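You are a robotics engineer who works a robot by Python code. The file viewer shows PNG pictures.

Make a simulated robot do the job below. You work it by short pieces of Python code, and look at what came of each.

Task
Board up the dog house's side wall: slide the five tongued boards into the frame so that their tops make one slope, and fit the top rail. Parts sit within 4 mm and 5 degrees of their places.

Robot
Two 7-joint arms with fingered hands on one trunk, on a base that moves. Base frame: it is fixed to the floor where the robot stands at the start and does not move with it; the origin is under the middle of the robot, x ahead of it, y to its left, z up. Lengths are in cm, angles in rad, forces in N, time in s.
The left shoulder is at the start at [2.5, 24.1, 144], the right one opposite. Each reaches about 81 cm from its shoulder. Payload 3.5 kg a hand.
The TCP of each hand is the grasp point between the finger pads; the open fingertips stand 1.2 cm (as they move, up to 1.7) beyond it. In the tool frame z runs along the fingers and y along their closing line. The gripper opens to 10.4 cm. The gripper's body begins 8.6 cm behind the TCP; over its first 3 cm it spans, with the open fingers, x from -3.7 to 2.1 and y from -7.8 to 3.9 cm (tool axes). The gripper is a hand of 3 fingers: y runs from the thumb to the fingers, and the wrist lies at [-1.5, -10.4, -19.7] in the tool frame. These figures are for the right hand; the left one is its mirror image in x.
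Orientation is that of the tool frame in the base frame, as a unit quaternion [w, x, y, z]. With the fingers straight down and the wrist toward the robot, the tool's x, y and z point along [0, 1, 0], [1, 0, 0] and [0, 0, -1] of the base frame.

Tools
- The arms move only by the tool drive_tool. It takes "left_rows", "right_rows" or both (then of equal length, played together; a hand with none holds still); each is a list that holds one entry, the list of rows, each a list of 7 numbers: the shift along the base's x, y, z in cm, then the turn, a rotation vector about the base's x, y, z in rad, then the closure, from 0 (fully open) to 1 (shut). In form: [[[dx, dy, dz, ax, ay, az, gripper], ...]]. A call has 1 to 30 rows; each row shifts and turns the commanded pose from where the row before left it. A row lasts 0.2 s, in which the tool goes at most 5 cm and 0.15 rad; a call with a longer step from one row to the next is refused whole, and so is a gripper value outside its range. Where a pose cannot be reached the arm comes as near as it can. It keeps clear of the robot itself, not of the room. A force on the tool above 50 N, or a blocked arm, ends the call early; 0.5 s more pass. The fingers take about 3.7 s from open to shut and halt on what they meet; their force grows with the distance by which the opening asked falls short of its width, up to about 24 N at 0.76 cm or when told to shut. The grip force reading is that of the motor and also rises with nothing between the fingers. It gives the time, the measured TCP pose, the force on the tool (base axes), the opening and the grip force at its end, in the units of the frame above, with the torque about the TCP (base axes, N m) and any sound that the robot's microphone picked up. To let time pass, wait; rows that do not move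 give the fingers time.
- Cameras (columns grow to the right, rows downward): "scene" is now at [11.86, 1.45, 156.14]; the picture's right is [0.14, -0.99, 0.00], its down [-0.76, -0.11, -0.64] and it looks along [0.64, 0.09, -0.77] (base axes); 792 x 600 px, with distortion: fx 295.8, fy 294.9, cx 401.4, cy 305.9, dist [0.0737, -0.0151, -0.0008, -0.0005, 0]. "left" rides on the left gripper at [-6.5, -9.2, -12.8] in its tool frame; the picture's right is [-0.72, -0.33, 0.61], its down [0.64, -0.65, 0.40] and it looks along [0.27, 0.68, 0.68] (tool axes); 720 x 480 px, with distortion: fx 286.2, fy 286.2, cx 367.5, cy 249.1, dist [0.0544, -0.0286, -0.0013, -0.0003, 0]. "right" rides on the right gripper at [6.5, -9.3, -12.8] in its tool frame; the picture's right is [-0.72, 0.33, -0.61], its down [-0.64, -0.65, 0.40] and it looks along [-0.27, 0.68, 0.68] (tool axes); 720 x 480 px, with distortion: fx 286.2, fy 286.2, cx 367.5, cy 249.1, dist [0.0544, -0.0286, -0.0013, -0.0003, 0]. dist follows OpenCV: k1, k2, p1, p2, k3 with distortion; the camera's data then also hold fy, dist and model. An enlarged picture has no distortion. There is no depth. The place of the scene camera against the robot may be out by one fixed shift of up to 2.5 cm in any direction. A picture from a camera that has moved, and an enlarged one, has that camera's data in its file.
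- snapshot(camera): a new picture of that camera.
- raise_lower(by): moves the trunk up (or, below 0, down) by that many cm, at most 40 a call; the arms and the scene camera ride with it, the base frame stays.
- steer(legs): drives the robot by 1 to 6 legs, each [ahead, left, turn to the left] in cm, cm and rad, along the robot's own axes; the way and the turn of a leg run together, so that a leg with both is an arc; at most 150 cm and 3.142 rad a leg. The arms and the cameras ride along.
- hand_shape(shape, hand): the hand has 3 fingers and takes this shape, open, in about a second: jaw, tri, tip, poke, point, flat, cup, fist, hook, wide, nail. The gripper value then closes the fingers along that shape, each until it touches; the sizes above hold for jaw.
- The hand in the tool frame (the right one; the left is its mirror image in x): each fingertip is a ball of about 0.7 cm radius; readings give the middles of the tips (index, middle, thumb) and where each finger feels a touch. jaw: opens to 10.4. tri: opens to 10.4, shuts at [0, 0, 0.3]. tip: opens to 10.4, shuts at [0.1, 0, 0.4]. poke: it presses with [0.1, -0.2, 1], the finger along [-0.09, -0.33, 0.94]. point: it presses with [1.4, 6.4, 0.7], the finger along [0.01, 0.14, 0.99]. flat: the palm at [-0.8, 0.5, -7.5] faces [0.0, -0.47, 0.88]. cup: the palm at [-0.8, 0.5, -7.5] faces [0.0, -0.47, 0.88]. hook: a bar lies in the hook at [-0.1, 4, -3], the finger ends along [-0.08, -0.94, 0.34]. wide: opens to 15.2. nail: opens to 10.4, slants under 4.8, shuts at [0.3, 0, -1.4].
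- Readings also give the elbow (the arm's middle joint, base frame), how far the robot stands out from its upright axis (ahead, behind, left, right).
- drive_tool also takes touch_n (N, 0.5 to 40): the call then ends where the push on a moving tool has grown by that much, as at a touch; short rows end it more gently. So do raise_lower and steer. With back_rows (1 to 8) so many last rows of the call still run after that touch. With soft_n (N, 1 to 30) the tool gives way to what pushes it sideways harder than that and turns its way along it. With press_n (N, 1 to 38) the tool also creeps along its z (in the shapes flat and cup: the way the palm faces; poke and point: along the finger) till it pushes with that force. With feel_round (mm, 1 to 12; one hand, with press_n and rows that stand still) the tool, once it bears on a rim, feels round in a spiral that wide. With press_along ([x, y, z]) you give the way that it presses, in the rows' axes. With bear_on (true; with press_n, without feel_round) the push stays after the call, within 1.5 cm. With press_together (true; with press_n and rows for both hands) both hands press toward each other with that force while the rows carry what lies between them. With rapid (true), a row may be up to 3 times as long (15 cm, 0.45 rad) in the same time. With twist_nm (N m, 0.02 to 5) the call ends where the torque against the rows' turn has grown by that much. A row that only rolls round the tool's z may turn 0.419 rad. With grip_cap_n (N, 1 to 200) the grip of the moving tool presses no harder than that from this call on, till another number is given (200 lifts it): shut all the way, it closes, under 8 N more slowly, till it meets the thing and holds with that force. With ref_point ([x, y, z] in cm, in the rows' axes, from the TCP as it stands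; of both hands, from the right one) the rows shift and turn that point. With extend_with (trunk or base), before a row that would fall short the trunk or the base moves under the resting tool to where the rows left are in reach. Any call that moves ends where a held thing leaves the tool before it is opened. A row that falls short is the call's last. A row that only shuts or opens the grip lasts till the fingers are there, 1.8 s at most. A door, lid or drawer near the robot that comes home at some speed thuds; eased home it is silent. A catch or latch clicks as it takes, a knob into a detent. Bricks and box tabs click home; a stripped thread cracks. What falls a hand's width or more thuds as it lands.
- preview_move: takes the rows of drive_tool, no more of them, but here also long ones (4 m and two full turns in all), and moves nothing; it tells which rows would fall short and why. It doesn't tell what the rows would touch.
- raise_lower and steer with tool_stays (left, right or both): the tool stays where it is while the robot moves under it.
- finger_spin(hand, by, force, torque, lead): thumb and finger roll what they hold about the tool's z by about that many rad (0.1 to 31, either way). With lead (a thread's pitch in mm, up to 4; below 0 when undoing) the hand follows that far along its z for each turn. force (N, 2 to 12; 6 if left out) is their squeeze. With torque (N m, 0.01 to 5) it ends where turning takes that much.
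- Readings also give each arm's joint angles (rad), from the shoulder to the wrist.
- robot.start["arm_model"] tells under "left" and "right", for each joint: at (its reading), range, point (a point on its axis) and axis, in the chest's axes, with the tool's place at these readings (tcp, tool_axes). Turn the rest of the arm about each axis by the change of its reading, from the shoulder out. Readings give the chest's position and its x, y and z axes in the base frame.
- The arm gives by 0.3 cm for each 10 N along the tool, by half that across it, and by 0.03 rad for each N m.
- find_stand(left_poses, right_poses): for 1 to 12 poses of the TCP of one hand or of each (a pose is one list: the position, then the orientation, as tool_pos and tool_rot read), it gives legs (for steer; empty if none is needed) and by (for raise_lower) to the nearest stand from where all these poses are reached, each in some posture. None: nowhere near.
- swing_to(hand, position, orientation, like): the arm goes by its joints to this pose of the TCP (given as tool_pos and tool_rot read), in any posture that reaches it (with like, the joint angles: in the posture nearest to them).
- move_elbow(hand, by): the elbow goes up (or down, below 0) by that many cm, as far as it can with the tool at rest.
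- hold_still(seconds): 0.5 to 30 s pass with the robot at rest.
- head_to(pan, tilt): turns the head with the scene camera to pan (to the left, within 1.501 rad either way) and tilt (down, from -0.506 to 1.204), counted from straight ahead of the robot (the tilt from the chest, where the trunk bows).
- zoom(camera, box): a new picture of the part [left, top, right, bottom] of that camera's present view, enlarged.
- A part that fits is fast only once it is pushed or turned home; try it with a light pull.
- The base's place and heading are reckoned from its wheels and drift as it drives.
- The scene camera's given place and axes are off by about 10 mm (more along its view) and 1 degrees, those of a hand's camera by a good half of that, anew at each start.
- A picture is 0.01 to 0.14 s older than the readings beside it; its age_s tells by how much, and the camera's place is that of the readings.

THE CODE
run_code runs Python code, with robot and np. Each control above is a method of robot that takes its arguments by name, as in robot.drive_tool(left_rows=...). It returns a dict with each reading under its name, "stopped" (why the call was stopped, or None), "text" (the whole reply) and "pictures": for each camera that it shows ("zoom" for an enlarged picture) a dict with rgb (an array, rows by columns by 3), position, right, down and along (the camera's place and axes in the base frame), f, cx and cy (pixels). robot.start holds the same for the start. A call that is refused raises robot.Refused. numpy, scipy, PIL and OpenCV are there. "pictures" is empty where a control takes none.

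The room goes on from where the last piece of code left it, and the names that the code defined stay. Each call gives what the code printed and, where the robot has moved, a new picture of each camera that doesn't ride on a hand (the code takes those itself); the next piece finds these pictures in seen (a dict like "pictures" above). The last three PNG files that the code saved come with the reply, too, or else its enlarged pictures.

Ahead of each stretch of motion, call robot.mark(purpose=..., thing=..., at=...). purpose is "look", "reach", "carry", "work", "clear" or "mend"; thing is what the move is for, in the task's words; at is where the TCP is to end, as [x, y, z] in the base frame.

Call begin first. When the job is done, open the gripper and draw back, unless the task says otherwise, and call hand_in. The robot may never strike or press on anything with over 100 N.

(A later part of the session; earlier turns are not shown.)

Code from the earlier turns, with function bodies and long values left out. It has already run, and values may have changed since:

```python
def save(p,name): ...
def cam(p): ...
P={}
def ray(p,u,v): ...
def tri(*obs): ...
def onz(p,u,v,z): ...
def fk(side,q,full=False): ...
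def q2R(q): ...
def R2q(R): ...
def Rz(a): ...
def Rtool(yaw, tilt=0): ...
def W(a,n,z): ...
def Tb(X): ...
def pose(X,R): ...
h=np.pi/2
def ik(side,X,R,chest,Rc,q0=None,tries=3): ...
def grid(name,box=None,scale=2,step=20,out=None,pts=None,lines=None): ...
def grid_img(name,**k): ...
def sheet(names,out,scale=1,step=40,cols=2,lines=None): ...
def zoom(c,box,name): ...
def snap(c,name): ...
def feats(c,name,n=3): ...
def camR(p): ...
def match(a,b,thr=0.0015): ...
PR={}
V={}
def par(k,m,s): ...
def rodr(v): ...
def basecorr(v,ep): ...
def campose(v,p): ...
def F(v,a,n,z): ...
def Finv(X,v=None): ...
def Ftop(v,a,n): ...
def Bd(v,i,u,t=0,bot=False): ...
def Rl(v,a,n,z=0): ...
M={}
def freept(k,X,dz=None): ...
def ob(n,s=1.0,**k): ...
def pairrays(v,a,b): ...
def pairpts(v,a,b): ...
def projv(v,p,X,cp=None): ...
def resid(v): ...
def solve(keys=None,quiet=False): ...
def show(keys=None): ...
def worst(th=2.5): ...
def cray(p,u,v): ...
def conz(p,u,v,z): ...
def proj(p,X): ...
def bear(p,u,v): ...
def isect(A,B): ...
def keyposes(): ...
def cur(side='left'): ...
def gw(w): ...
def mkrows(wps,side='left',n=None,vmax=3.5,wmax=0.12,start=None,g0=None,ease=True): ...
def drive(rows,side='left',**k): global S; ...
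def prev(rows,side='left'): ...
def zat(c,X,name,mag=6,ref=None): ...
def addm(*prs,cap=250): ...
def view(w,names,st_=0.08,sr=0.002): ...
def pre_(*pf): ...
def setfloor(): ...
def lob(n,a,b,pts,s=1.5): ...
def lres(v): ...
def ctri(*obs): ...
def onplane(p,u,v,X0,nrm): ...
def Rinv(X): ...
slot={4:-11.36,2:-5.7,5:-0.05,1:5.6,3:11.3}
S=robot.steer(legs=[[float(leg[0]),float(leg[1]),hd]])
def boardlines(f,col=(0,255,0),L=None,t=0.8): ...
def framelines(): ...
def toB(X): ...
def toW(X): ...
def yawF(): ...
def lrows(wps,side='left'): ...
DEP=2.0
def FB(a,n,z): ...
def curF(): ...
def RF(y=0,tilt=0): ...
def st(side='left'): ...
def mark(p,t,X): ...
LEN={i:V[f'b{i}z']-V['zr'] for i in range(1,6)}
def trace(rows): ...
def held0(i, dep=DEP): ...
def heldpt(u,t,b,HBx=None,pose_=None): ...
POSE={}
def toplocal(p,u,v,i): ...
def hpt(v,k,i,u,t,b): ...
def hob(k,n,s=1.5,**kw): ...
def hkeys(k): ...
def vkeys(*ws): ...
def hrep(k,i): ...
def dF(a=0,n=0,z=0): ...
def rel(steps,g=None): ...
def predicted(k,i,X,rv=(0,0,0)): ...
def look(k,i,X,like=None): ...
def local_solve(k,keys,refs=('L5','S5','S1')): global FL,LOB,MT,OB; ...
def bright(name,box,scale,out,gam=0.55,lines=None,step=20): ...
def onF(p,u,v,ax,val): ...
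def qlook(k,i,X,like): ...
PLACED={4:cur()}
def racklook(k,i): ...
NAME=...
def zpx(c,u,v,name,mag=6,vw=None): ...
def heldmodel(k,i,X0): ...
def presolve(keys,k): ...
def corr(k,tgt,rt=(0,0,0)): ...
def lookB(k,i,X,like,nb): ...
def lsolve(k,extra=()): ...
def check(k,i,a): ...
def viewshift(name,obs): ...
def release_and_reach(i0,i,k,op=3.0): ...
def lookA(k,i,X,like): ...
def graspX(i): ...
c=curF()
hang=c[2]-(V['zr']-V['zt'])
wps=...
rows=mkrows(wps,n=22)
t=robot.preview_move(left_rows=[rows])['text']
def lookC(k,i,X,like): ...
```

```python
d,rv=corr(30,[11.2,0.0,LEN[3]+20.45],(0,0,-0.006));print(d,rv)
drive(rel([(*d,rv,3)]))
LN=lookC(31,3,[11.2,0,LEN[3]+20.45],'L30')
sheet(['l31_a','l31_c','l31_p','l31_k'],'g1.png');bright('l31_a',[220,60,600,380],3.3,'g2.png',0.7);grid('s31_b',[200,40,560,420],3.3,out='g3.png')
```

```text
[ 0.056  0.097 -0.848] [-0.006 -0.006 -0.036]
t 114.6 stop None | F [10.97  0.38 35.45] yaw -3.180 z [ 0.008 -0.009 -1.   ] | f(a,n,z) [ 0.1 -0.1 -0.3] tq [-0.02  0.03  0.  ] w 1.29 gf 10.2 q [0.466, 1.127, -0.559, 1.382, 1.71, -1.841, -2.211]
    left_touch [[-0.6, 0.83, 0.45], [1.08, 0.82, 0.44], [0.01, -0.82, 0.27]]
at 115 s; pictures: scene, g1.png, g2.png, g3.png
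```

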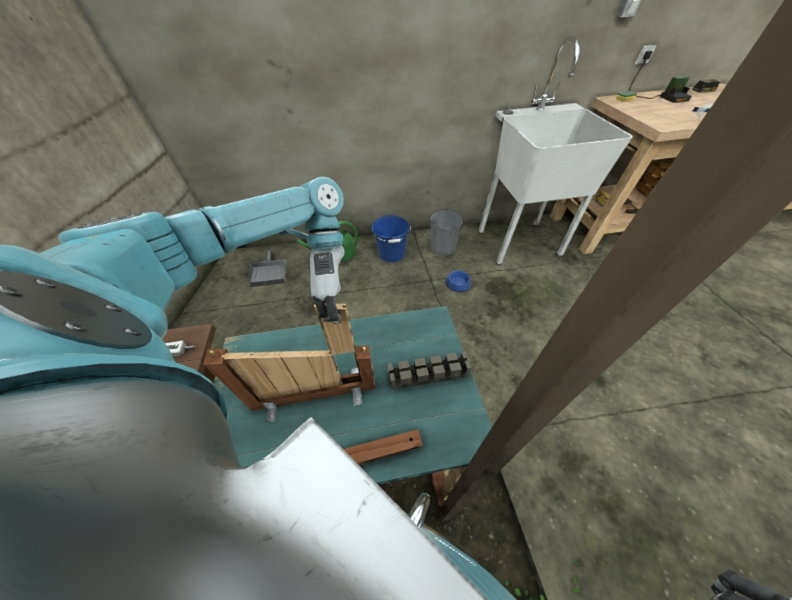

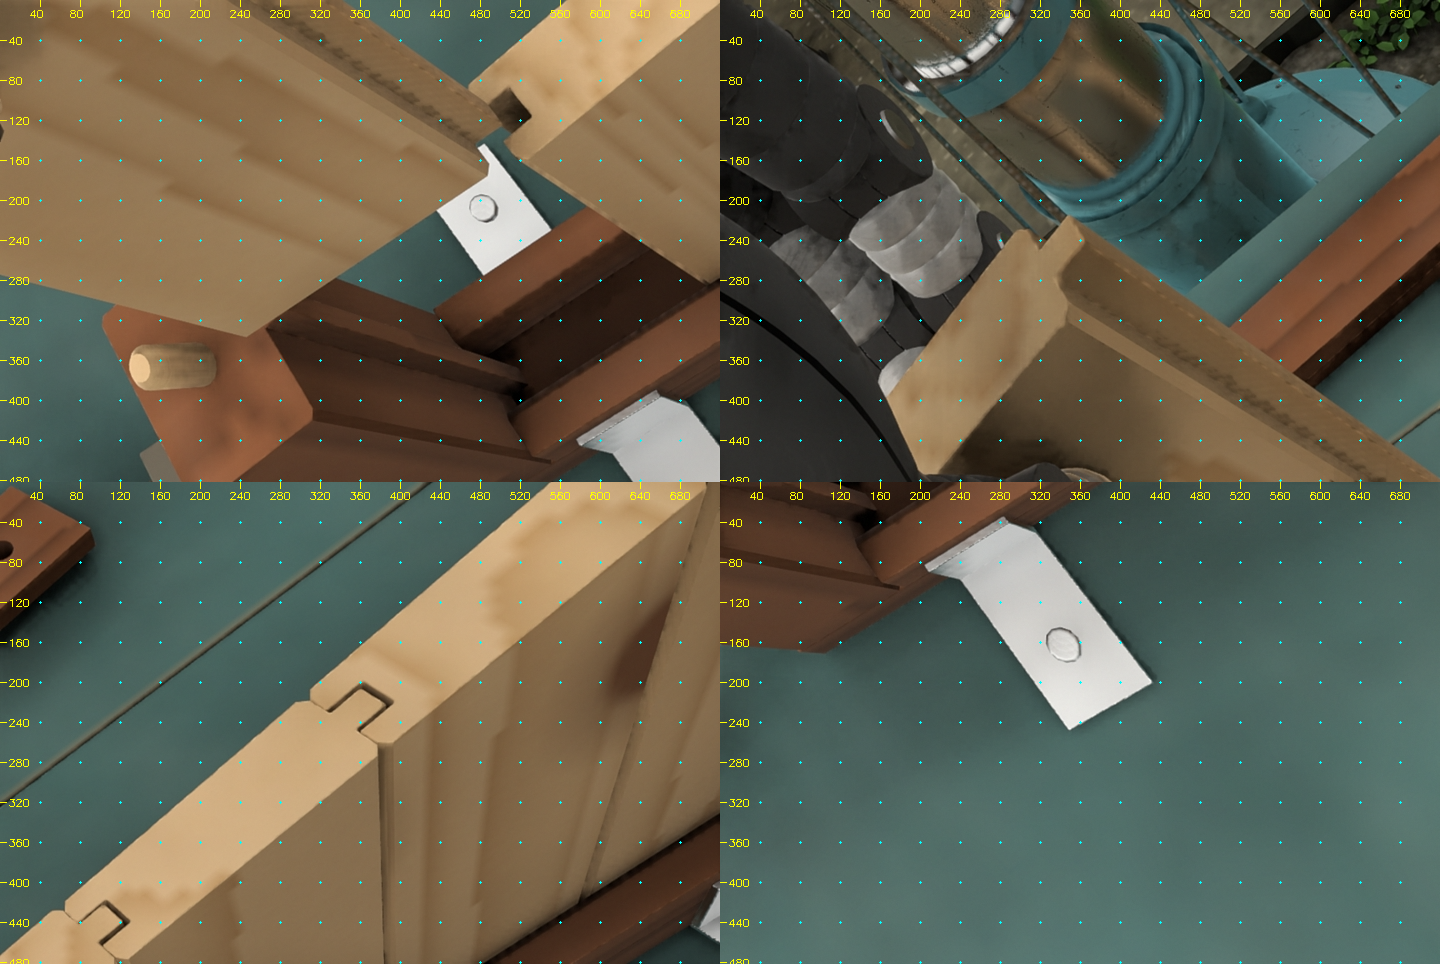

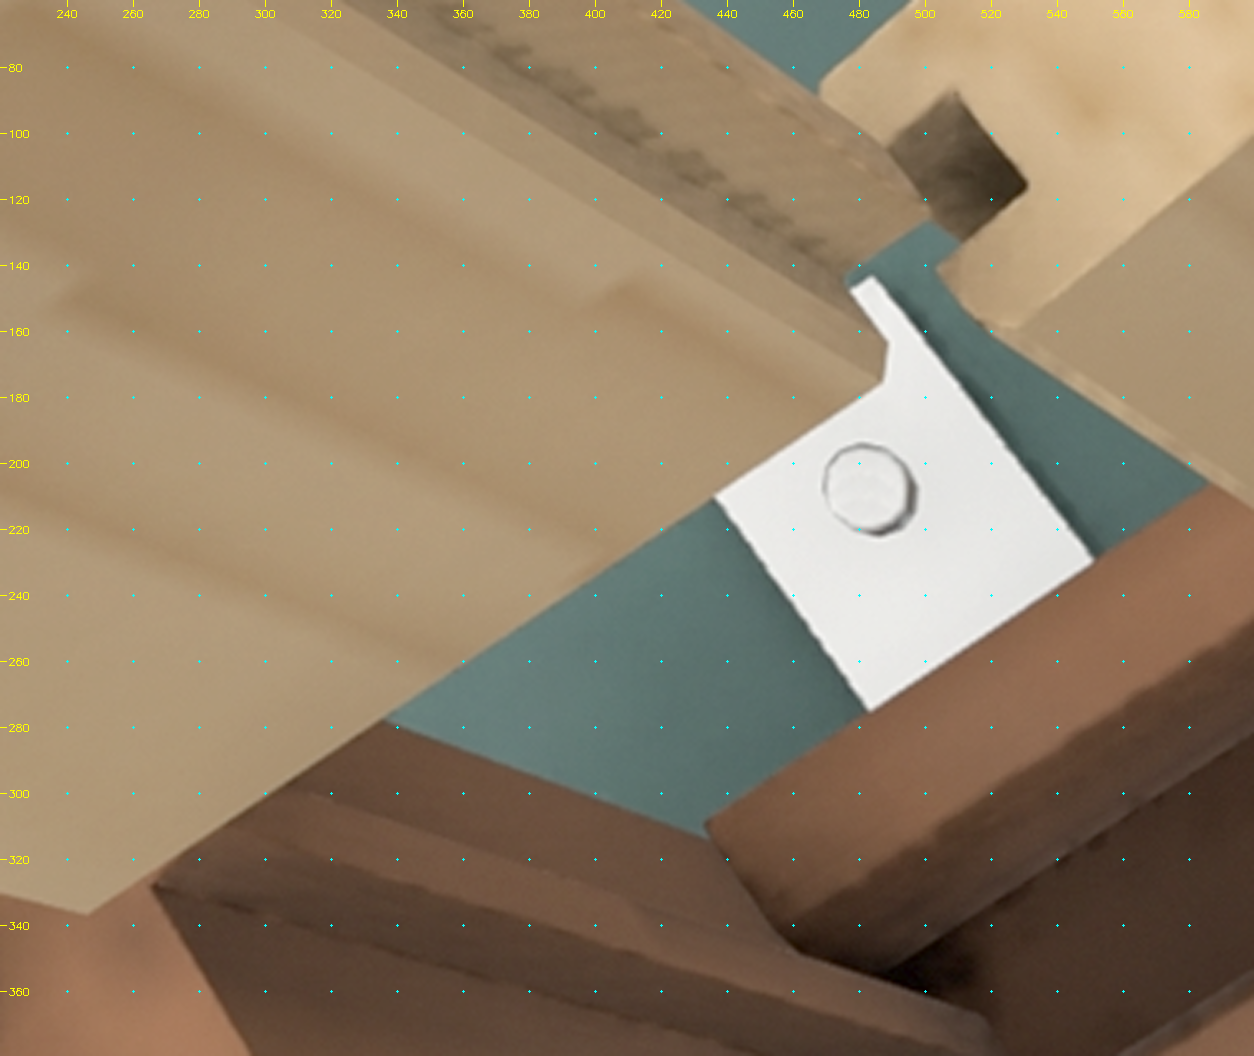

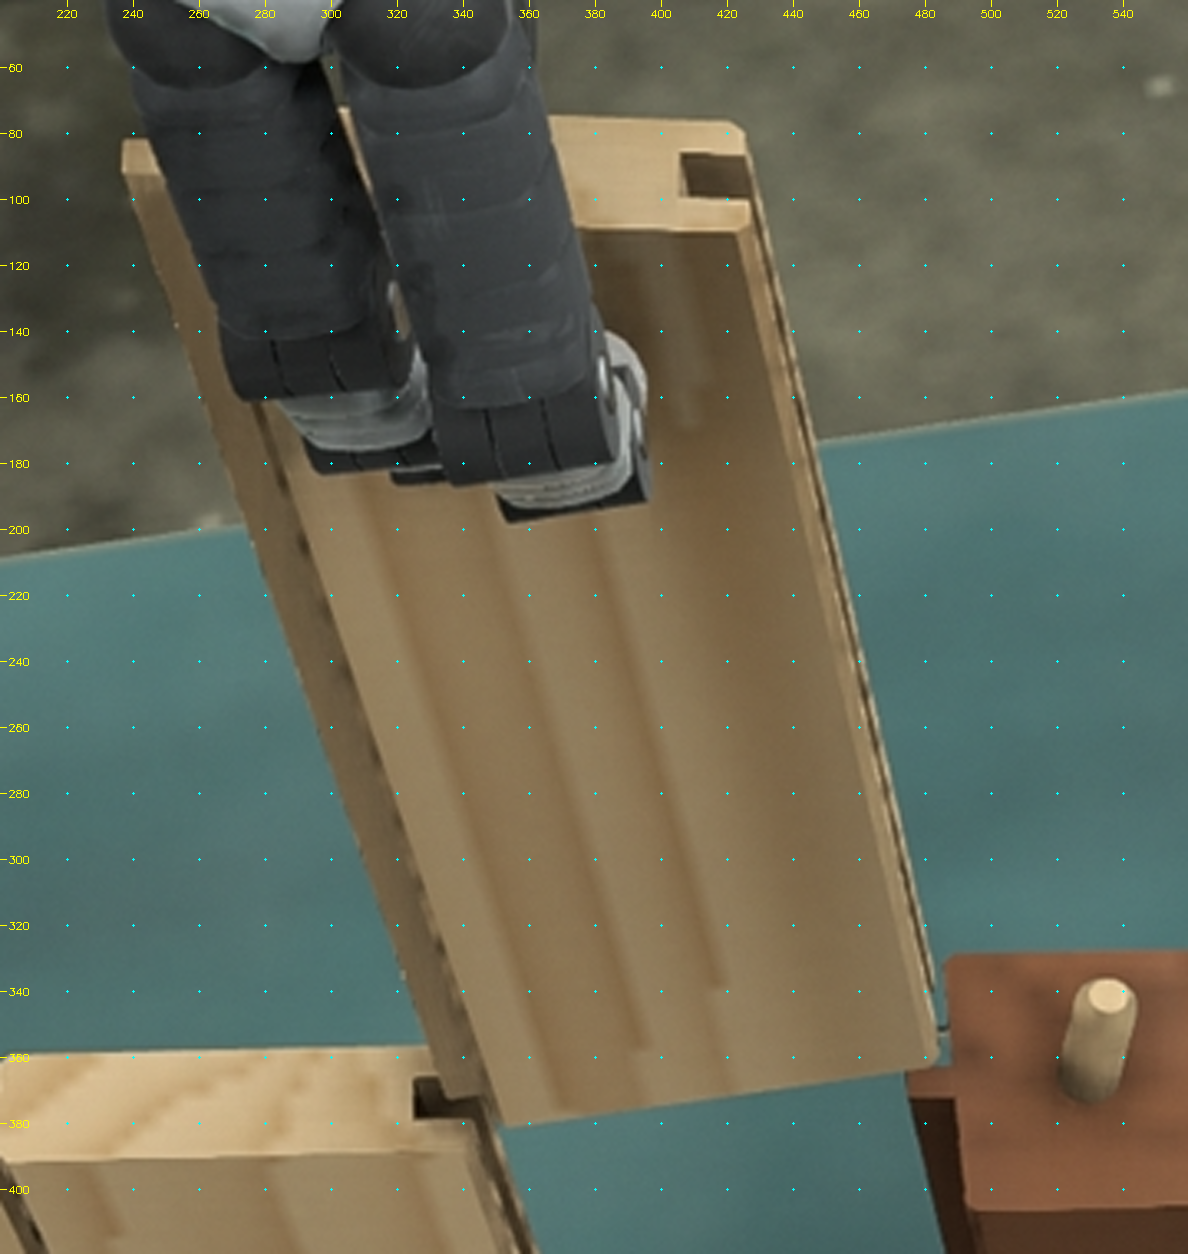

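```python
hob(31,'l31_a',1.2,bLf=(487.5,175.5),bRf=(246,337),bttf=(501.5,126),btrf=(475,143.5))
hob('p1','l31_a',1.2,tgbn=(509,86.5),tgbf=(531.5,116),tgmf=(502.5,140.5));ob('l31_a',1.5,Rd=(140,368.5));ob('l31_a',3,Rif=(316,415))
hob(31,'l31_c',2,tttn=(350,214),tttf=(367,240));lob('l31_c','h31tRn','h31tLn',[(166,400),(299,231)],2);lob('l31_c','h31tRf','h31tLf',[(210,474),(349,321)],2)
hob('p1','l31_p',2,tttn=(103,425),tttf=(124,441));ob('l31_k',1.5,k4=(433,200),k3=(349,248))
hob(31,'s31_b',0.8,tgbf=(405.5,85.7),tgbn=(406,99.3),tgmf=(426,86.7),tgmn=(426.7,100.3),tttf=(237,81.5),tttn=(237,92),bLn=(352.5,381),bRn=(482,362.5),bttn=(335,372.5));lob('s31_b','h31tRf','h31tLf',[(366,74.5),(421,76.3)],0.8);lob('s31_b','h31tRn','h31tLn',[(374,108),(423,110.3)],0.8)
hob('p1','s31_b',0.8,tgbf=(325,366),tgbn=(325.3,378.7),tgmn=(343.3,378.3));ob('s31_b',0.8,Rd=(535.5,341.5))
lsolve(31);hrep(31,3)
```

```text
cost 11.17965323894824 82
cost 11.179653238716336 82
h31t0 11.393(0.019), h31t1 0.057(0.022), h31t2 37.470(0.026), h31r0 -0.006(0.001), h31r1 0.001(0.001), h31r2 -0.014(0.003)
tongue top [ 8.    0.11 38.32]
groove top [14.17  0.01 36.77]
tongue bottom [ 7.99  0.01 20.42]
groove bottom [14.16 -0.08 20.42]
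at 115 s; pictures: none, as the robot has not moved
```

```python
mark('work',NAME[3],FB(10.8,0.4,hang+2.2))
drive(rel([(-0.12,0.02,-0.15,(0,0,0.008),2),(0,0,-2.9,None,10)]),touch_n=3)
LN=lookC(32,3,[11.25,0,curF()[2]+2.02],'L31')
sheet(['l32_a','l32_c','l32_p','l32_k'],'g1.png');bright('l32_a',[180,40,600,400],3,'g2.png',0.7);grid('s32_b',[200,60,560,440],3.3,out='g3.png')
```

```text
t 117.5 stop None | F [10.85  0.48 32.21] yaw -3.171 z [ 0.011 -0.01  -1.   ] | f(a,n,z) [ 0.4  0.2 -1. ] tq [0. 0. 0.] w 1.29 gf 9.7 q [0.461, 1.089, -0.609, 1.307, 1.679, -1.785, -2.269]
    left_touch [[-0.63, 0.82, 0.47], [1.07, 0.77, 0.39], [-0.03, -0.78, 0.31]]
at 118 s; pictures: scene, g1.png, g2.png, g3.png
```

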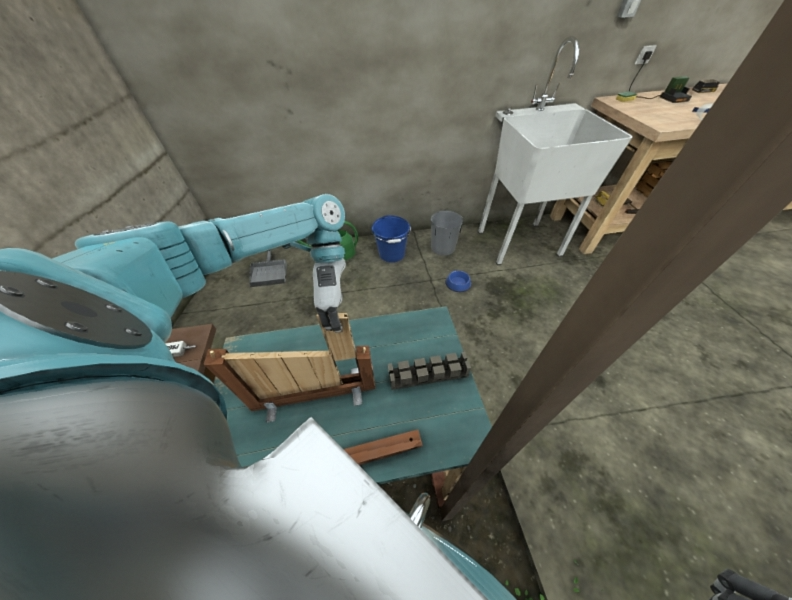

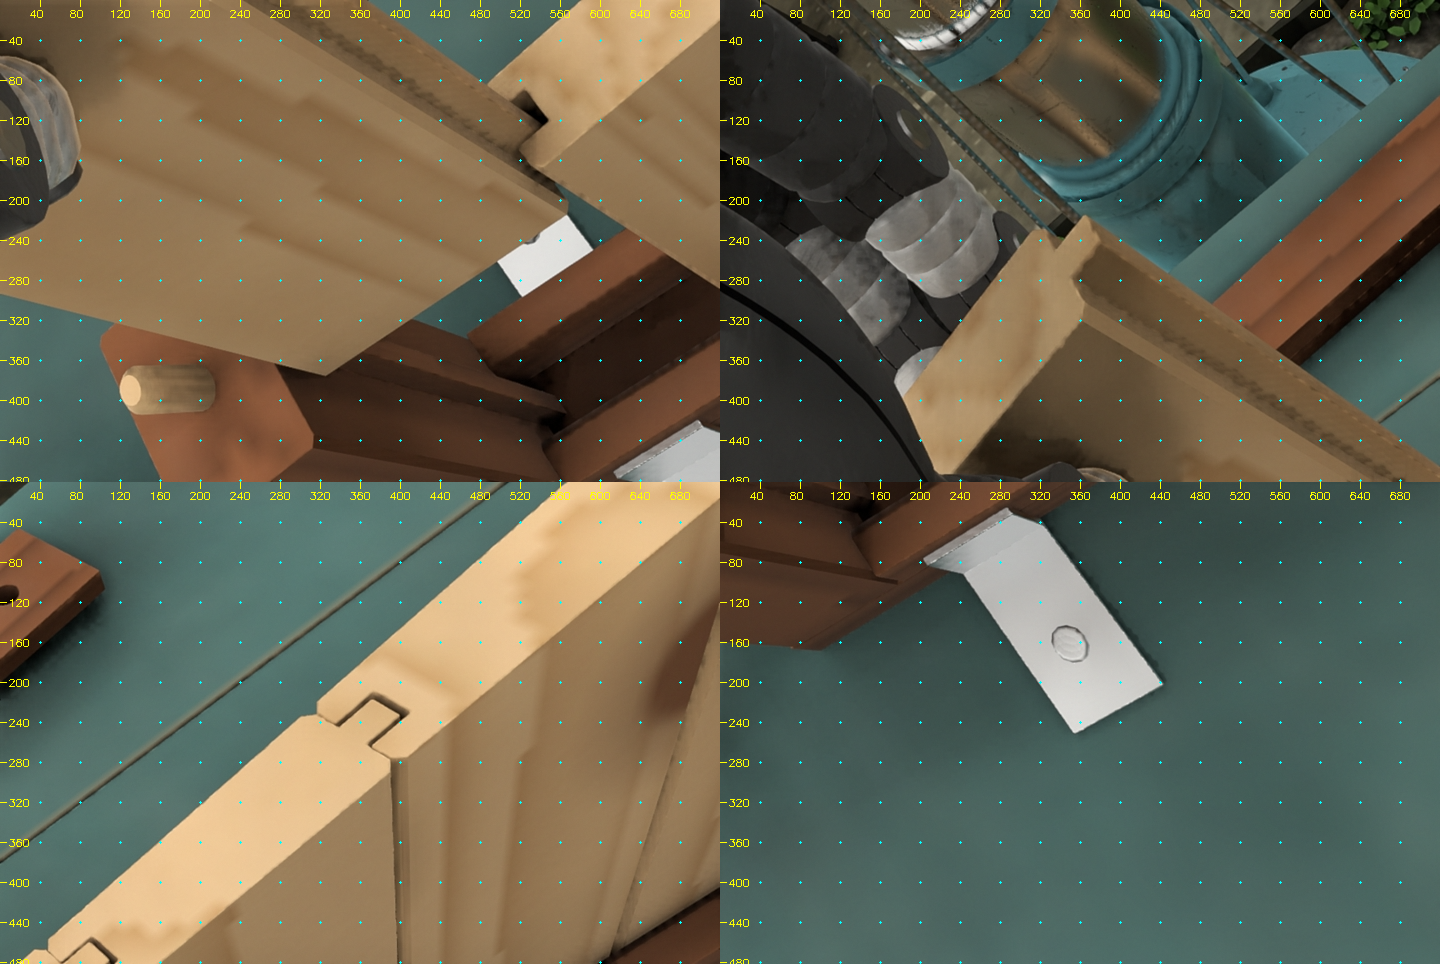

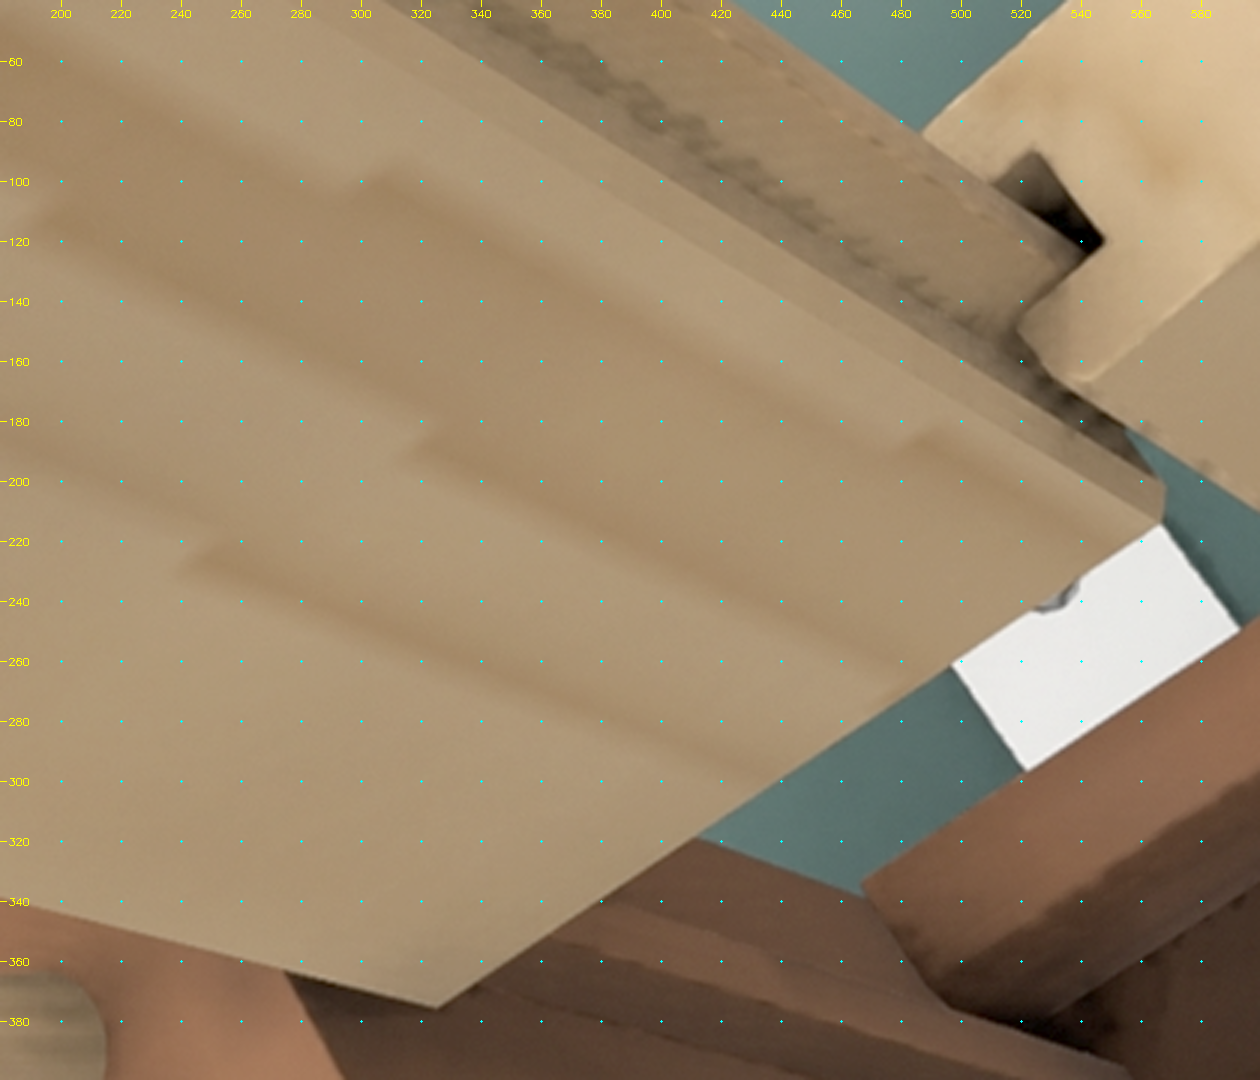

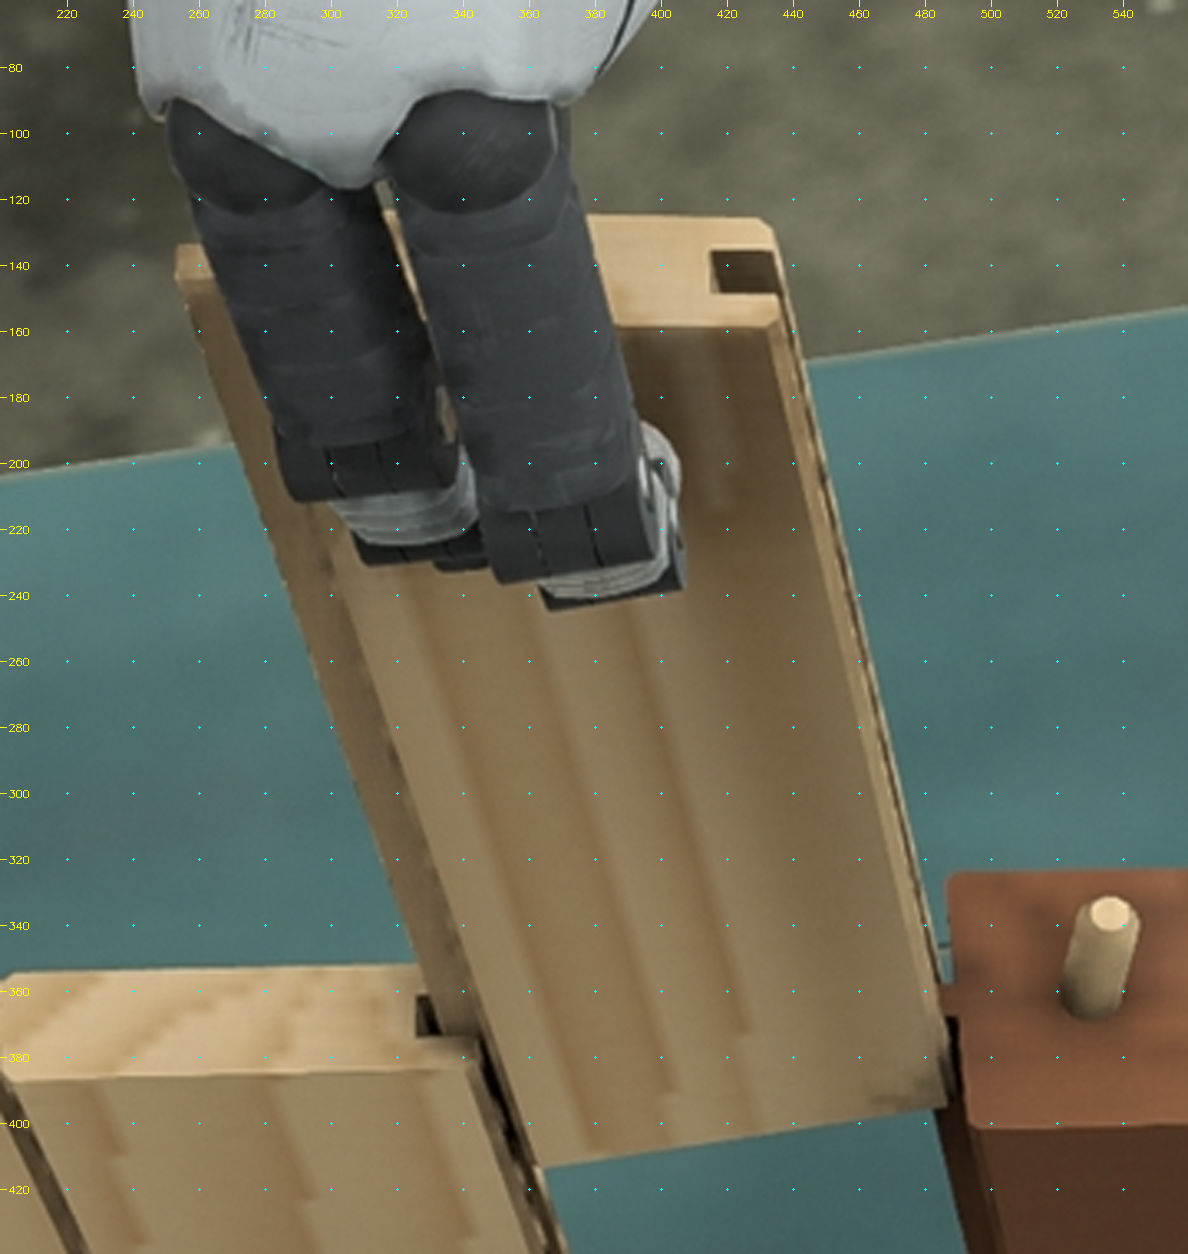

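```python
drive(rel([(-0.05,-0.05,-14.4,(0.004,0.002,0),16),(0,0,-0.9,None,6),(0,0,0,None,2)]),touch_n=5)
check(33,3,11.2)
```

```text
t 125.0 stop None | F [10.89  0.47 17.14] yaw -3.171 z [ 0.011  0.    -1.   ] | f(a,n,z) [-0.4 -0.   0.1] tq [ 0.   -0.03 -0.02] w 1.29 gf 10.2 q [0.571, 0.716, -0.731, 0.593, 1.436, -1.595, -2.695]
    left_touch [[-0.63, 0.77, 0.38], [1.04, 0.79, 0.43], [0.06, -0.85, 0.32]]
at 125 s; pictures: scene, g1.png
```

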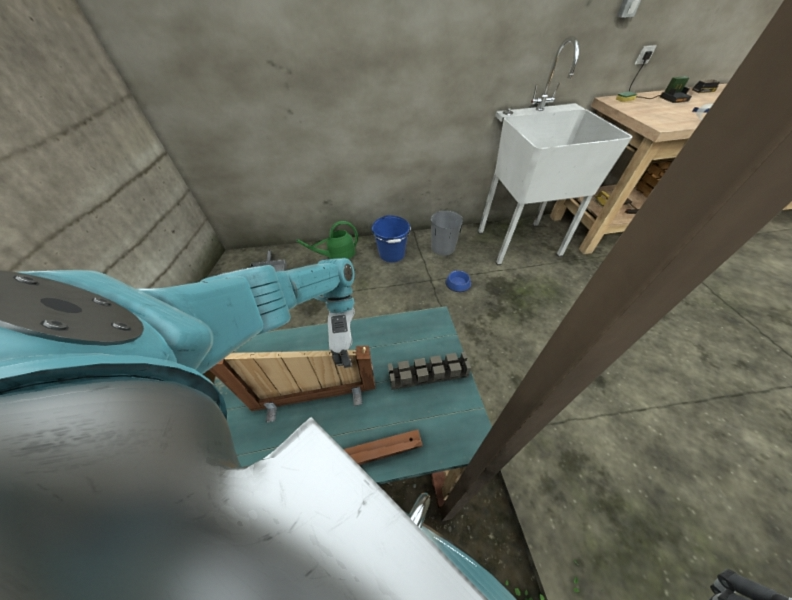

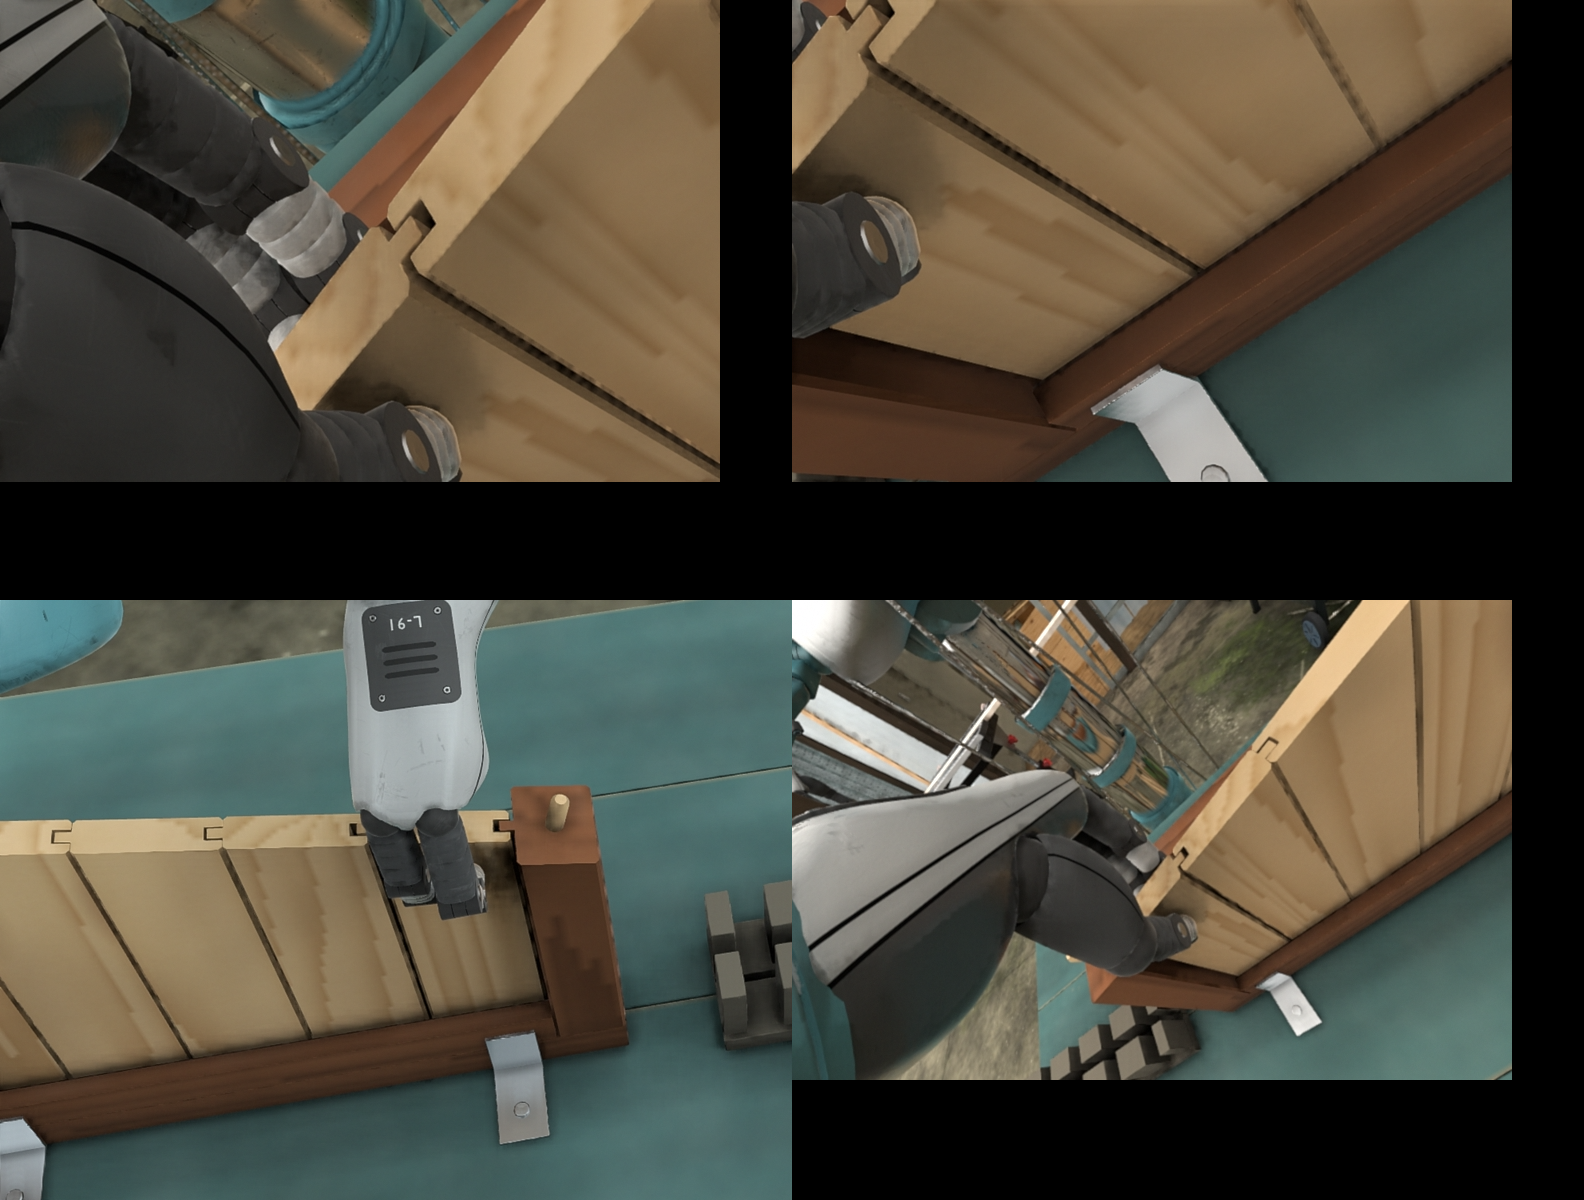

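```python
ry=V['rth']-V['fth'];SL=np.arctan(V['sl']);print(ry,SL,Finv(Rl(V,0,0)))
def Rslope(y): return rodr(dF(0,SL,0))@RF(y)
X0,R0_=cur()
for y in (-2*h,0):
    G=toB(Rl(V,0,0))+[0,0,-0.45];Pl=toB(Ftop(V,0,0))
    print(y,end=' ');prev(lrows([(X0+[0,0,7],R0_),(G+[0,0,22],RF(y+ry-0.001 if y==0 else y+ry)) if y else (G+dF(0,8,22),RF(-h)),(G+[0,0,10],RF(y+ry)),(G,RF(y+ry)),(G+dF(-2,3,22),RF(y+ry)),(Pl+[0,0,7],Rslope(y)),(Pl+[0,0,1],Rslope(y))]))
    ch=np.array(S['chest position']);Rc=np.array(S['chest axes']).T
    for nm,X,R in (('pick',G,RF(y+ry)),('place',Pl+[0,0,1],Rslope(y)),('pressL',toB(Ftop(V,-13,0))+[0,0,2],Rslope(y)),('pressR',toB(Ftop(V,13.5,0))+[0,0,2],Rslope(y))):
        q,e,m=ik('left',X,R,ch,Rc,q0=S['left_joint angles'] if y else [-0.47,0.4,0.23,1.8,-0.08,-0.95,0.97],tries=1)
        print('  ',nm,'e %.2f m %.2f'%(e,m),q.round(2),[Finv(toW(Rc@p+ch)).round(0) for p in fk('left',q,True)[2][[1,3,5,6]]])
print(Finv(toW([11.1,-14.8,72])))
```

```text
0.06296076248869098 0.245406454517424 [  8.623 -19.586   2.22 ]
-3.141592653589793 7 rows: every row is in reach
left fingertips at the last pose, as now bent (base frame): [[39.0, 32.7, 95.1], [40.1, 31.5, 94.6], [41.4, 34.1, 95.0]]
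   pick e 0.00 m 0.46 [ 0.12  0.5  -0.69  0.75  1.38 -1.13 -2.54] [array([  3., -33.,  72.]), array([ -2., -20.,  45.]), array([ 9., -9., 21.]), array([ 10., -12.,  17.])]
   place e 0.00 m 0.38 [ 0.44  1.09 -0.92  1.06  1.63 -1.63 -2.39] [array([  3., -33.,  72.]), array([-7., -8., 58.]), array([ 6., 10., 42.]), array([ 5.,  7., 38.])]
   pressL e 0.00 m 0.40 [-0.01  1.39 -0.69  1.17  1.8  -1.52 -2.61] [array([  3., -33.,  72.]), array([-14.,  -9.,  64.]), array([-7., 10., 46.]), array([-8.,  7., 42.])]
   pressR e 0.00 m 0.36 [ 0.79  0.7  -1.16  0.64  1.6  -1.65 -2.36] [array([  3., -33.,  72.]), array([ 6., -8., 55.]), array([20., 10., 40.]), array([19.,  7., 35.])]
0 7 rows: left hand would fall short: row 6, 7 (row 6: joint 5 at its end (1 is at the shoulder); short by 11.4 cm and 0.157 rad; another posture of the arm reaches the last pose; with extend_with the robot looks for a place from which the rows are in reach)
left fingertips at the last pose, as now bent (base frame): [[41.7, 33.6, 94.8], [40.6, 34.8, 95.2], [39.3, 32.2, 95.0]]
   pick e 0.00 m 0.53 [-0.45  0.13 -0.22  1.24 -0.94 -0.74  1.91] [array([  3., -33.,  72.]), array([ -8., -38.,  44.]), array([  8., -30.,  21.]), array([  8., -27.,  17.])]
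   place e 0.00 m 0.54 [-0.53  0.37  0.34  1.97 -0.14 -1.21  0.78] [array([  3., -33.,  72.]), array([-14., -32.,  47.]), array([  3., -10.,  43.]), array([ 2., -7., 38.])]
   pressL e 0.00 m 0.42 [-0.73  0.26  0.8   2.01  0.21 -1.04  0.38] [array([  3., -33.,  72.]), array([-17., -37.,  49.]), array([-10., -10.,  47.]), array([-11.,  -7.,  43.])]
   pressR e 0.00 m 0.65 [-0.17  0.27  0.05  1.77 -0.38 -1.35  0.87] [array([  3., -33.,  72.]), array([ -4., -29.,  43.]), array([ 17., -10.,  40.]), array([16., -7., 36.])]
[ 16.271 -53.647  -0.224]
at 125 s; pictures: scene
```

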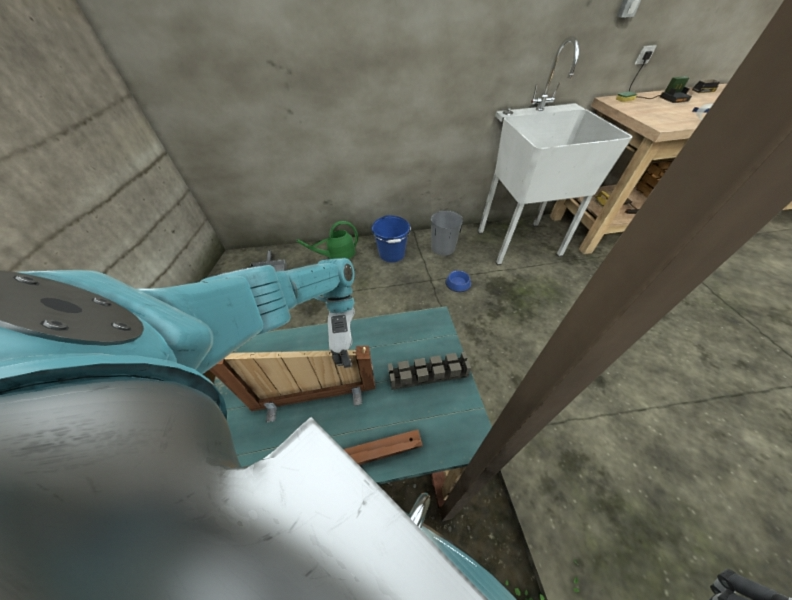

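```python
X0,R0_=cur()
mark('clear',NAME[3],X0+[0,0,7])
drive([[0,0,0,0,0,0,gw(3.0)]])
X0,R0_=cur();c=curF();g=Finv(Rl(V,0,0))+[-0.3,0.35,0]
wps=[(X0+dF(0,0,5.5),None,None),(FB(c[0]-0.5,-5,24.5),None,gw(4)),(FB(g[0]+0.5,-15.5,21),RF(-2*h+ry),gw(6)),(FB(g[0],g[1],11),RF(-2*h+ry),gw(6)),(FB(g[0],g[1],2.6),None,None)]
rows=mkrows(wps,n=19);t=robot.preview_move(left_rows=[rows])['text'];print(t);trace(rows)
if 'short' not in t:
    mark('reach','the top rail',FB(g[0],g[1],1.8));drive(rows)
    snap('left','l34');zat('left',Rl(V,-16,0),'l34_e',4,'l34');zat('left',Rl(V,-2,0),'l34_h',2.5,'l34');zat('scene',Rl(V,8,0),'s34_r',6)
    view('L34',pre_('l34'),0.5,0.004)
    c4=[M[k](V) for k in ('railLf','railRf','railRn','railLn')]
    sheet(['l34','l34_h','l34_e','s34_r'],'g1.png',lines=[(c4[i],c4[i-1]) for i in range(4)]);sheet(['l34','l34_h','l34_e','s34_r'],'g2.png');print(S['left_fingertips'])
```

```text
t 126.3 stop None | F [10.77  0.59 16.98] yaw -3.171 z [ 0.011  0.    -1.   ] | f(a,n,z) [-0.1 -0.7  0.4] tq [-0.04  0.01 -0.03] w 2.9 gf 0.0 q [0.576, 0.71, -0.733, 0.578, 1.433, -1.593, -2.702]
every row is in reach
left fingertips at the last pose, as now bent (base frame): [[29.6, 12.8, 74.5], [30.8, 11.6, 74.5], [33.1, 15.5, 74.6]]
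[10.8  0.6 18. ] -3.17; [10.8  0.6 20. ] -3.17; [10.8  0.6 22.1] -3.17; [10.7 -0.3 23.4] -3.17; [10.5 -3.1 24.3] -3.17; [10.2 -5.8 24.5] -3.17; [ 9.8 -8.3 24.1] -3.15; [  9.5 -11.   23.4] -3.12; [  9.1 -13.4  22.4] -3.09; [  8.9 -15.2  21.3] -3.08; [  8.7 -16.5  19.8] -3.08; [  8.5 -17.6  17.7] -3.08; [  8.4 -18.6  15.1] -3.08; [  8.3 -19.1  12.4] -3.08; [  8.3 -19.2  10. ] -3.08; [  8.3 -19.2   7.6] -3.08; [  8.3 -19.2   5.1] -3.08; [  8.3 -19.2   3.4] -3.08; [  8.3 -19.2   2.6] -3.08; 
t 130.6 stop None | F [  8.36 -19.23   2.49] yaw -3.077 z [-0.004 -0.002 -1.   ] | f(a,n,z) [-0.2 -0.1 -0.8] tq [ 0.04 -0.    0.02] w 5.94 gf 0.1 q [0.122, 0.564, -0.771, 0.824, 1.452, -1.114, -2.496]
[[-0.61, 3.73, 0.34], [1.07, 3.7, 0.42], [0.03, -3.8, 0.33]]
at 131 s; pictures: scene, g1.png, g2.png
```

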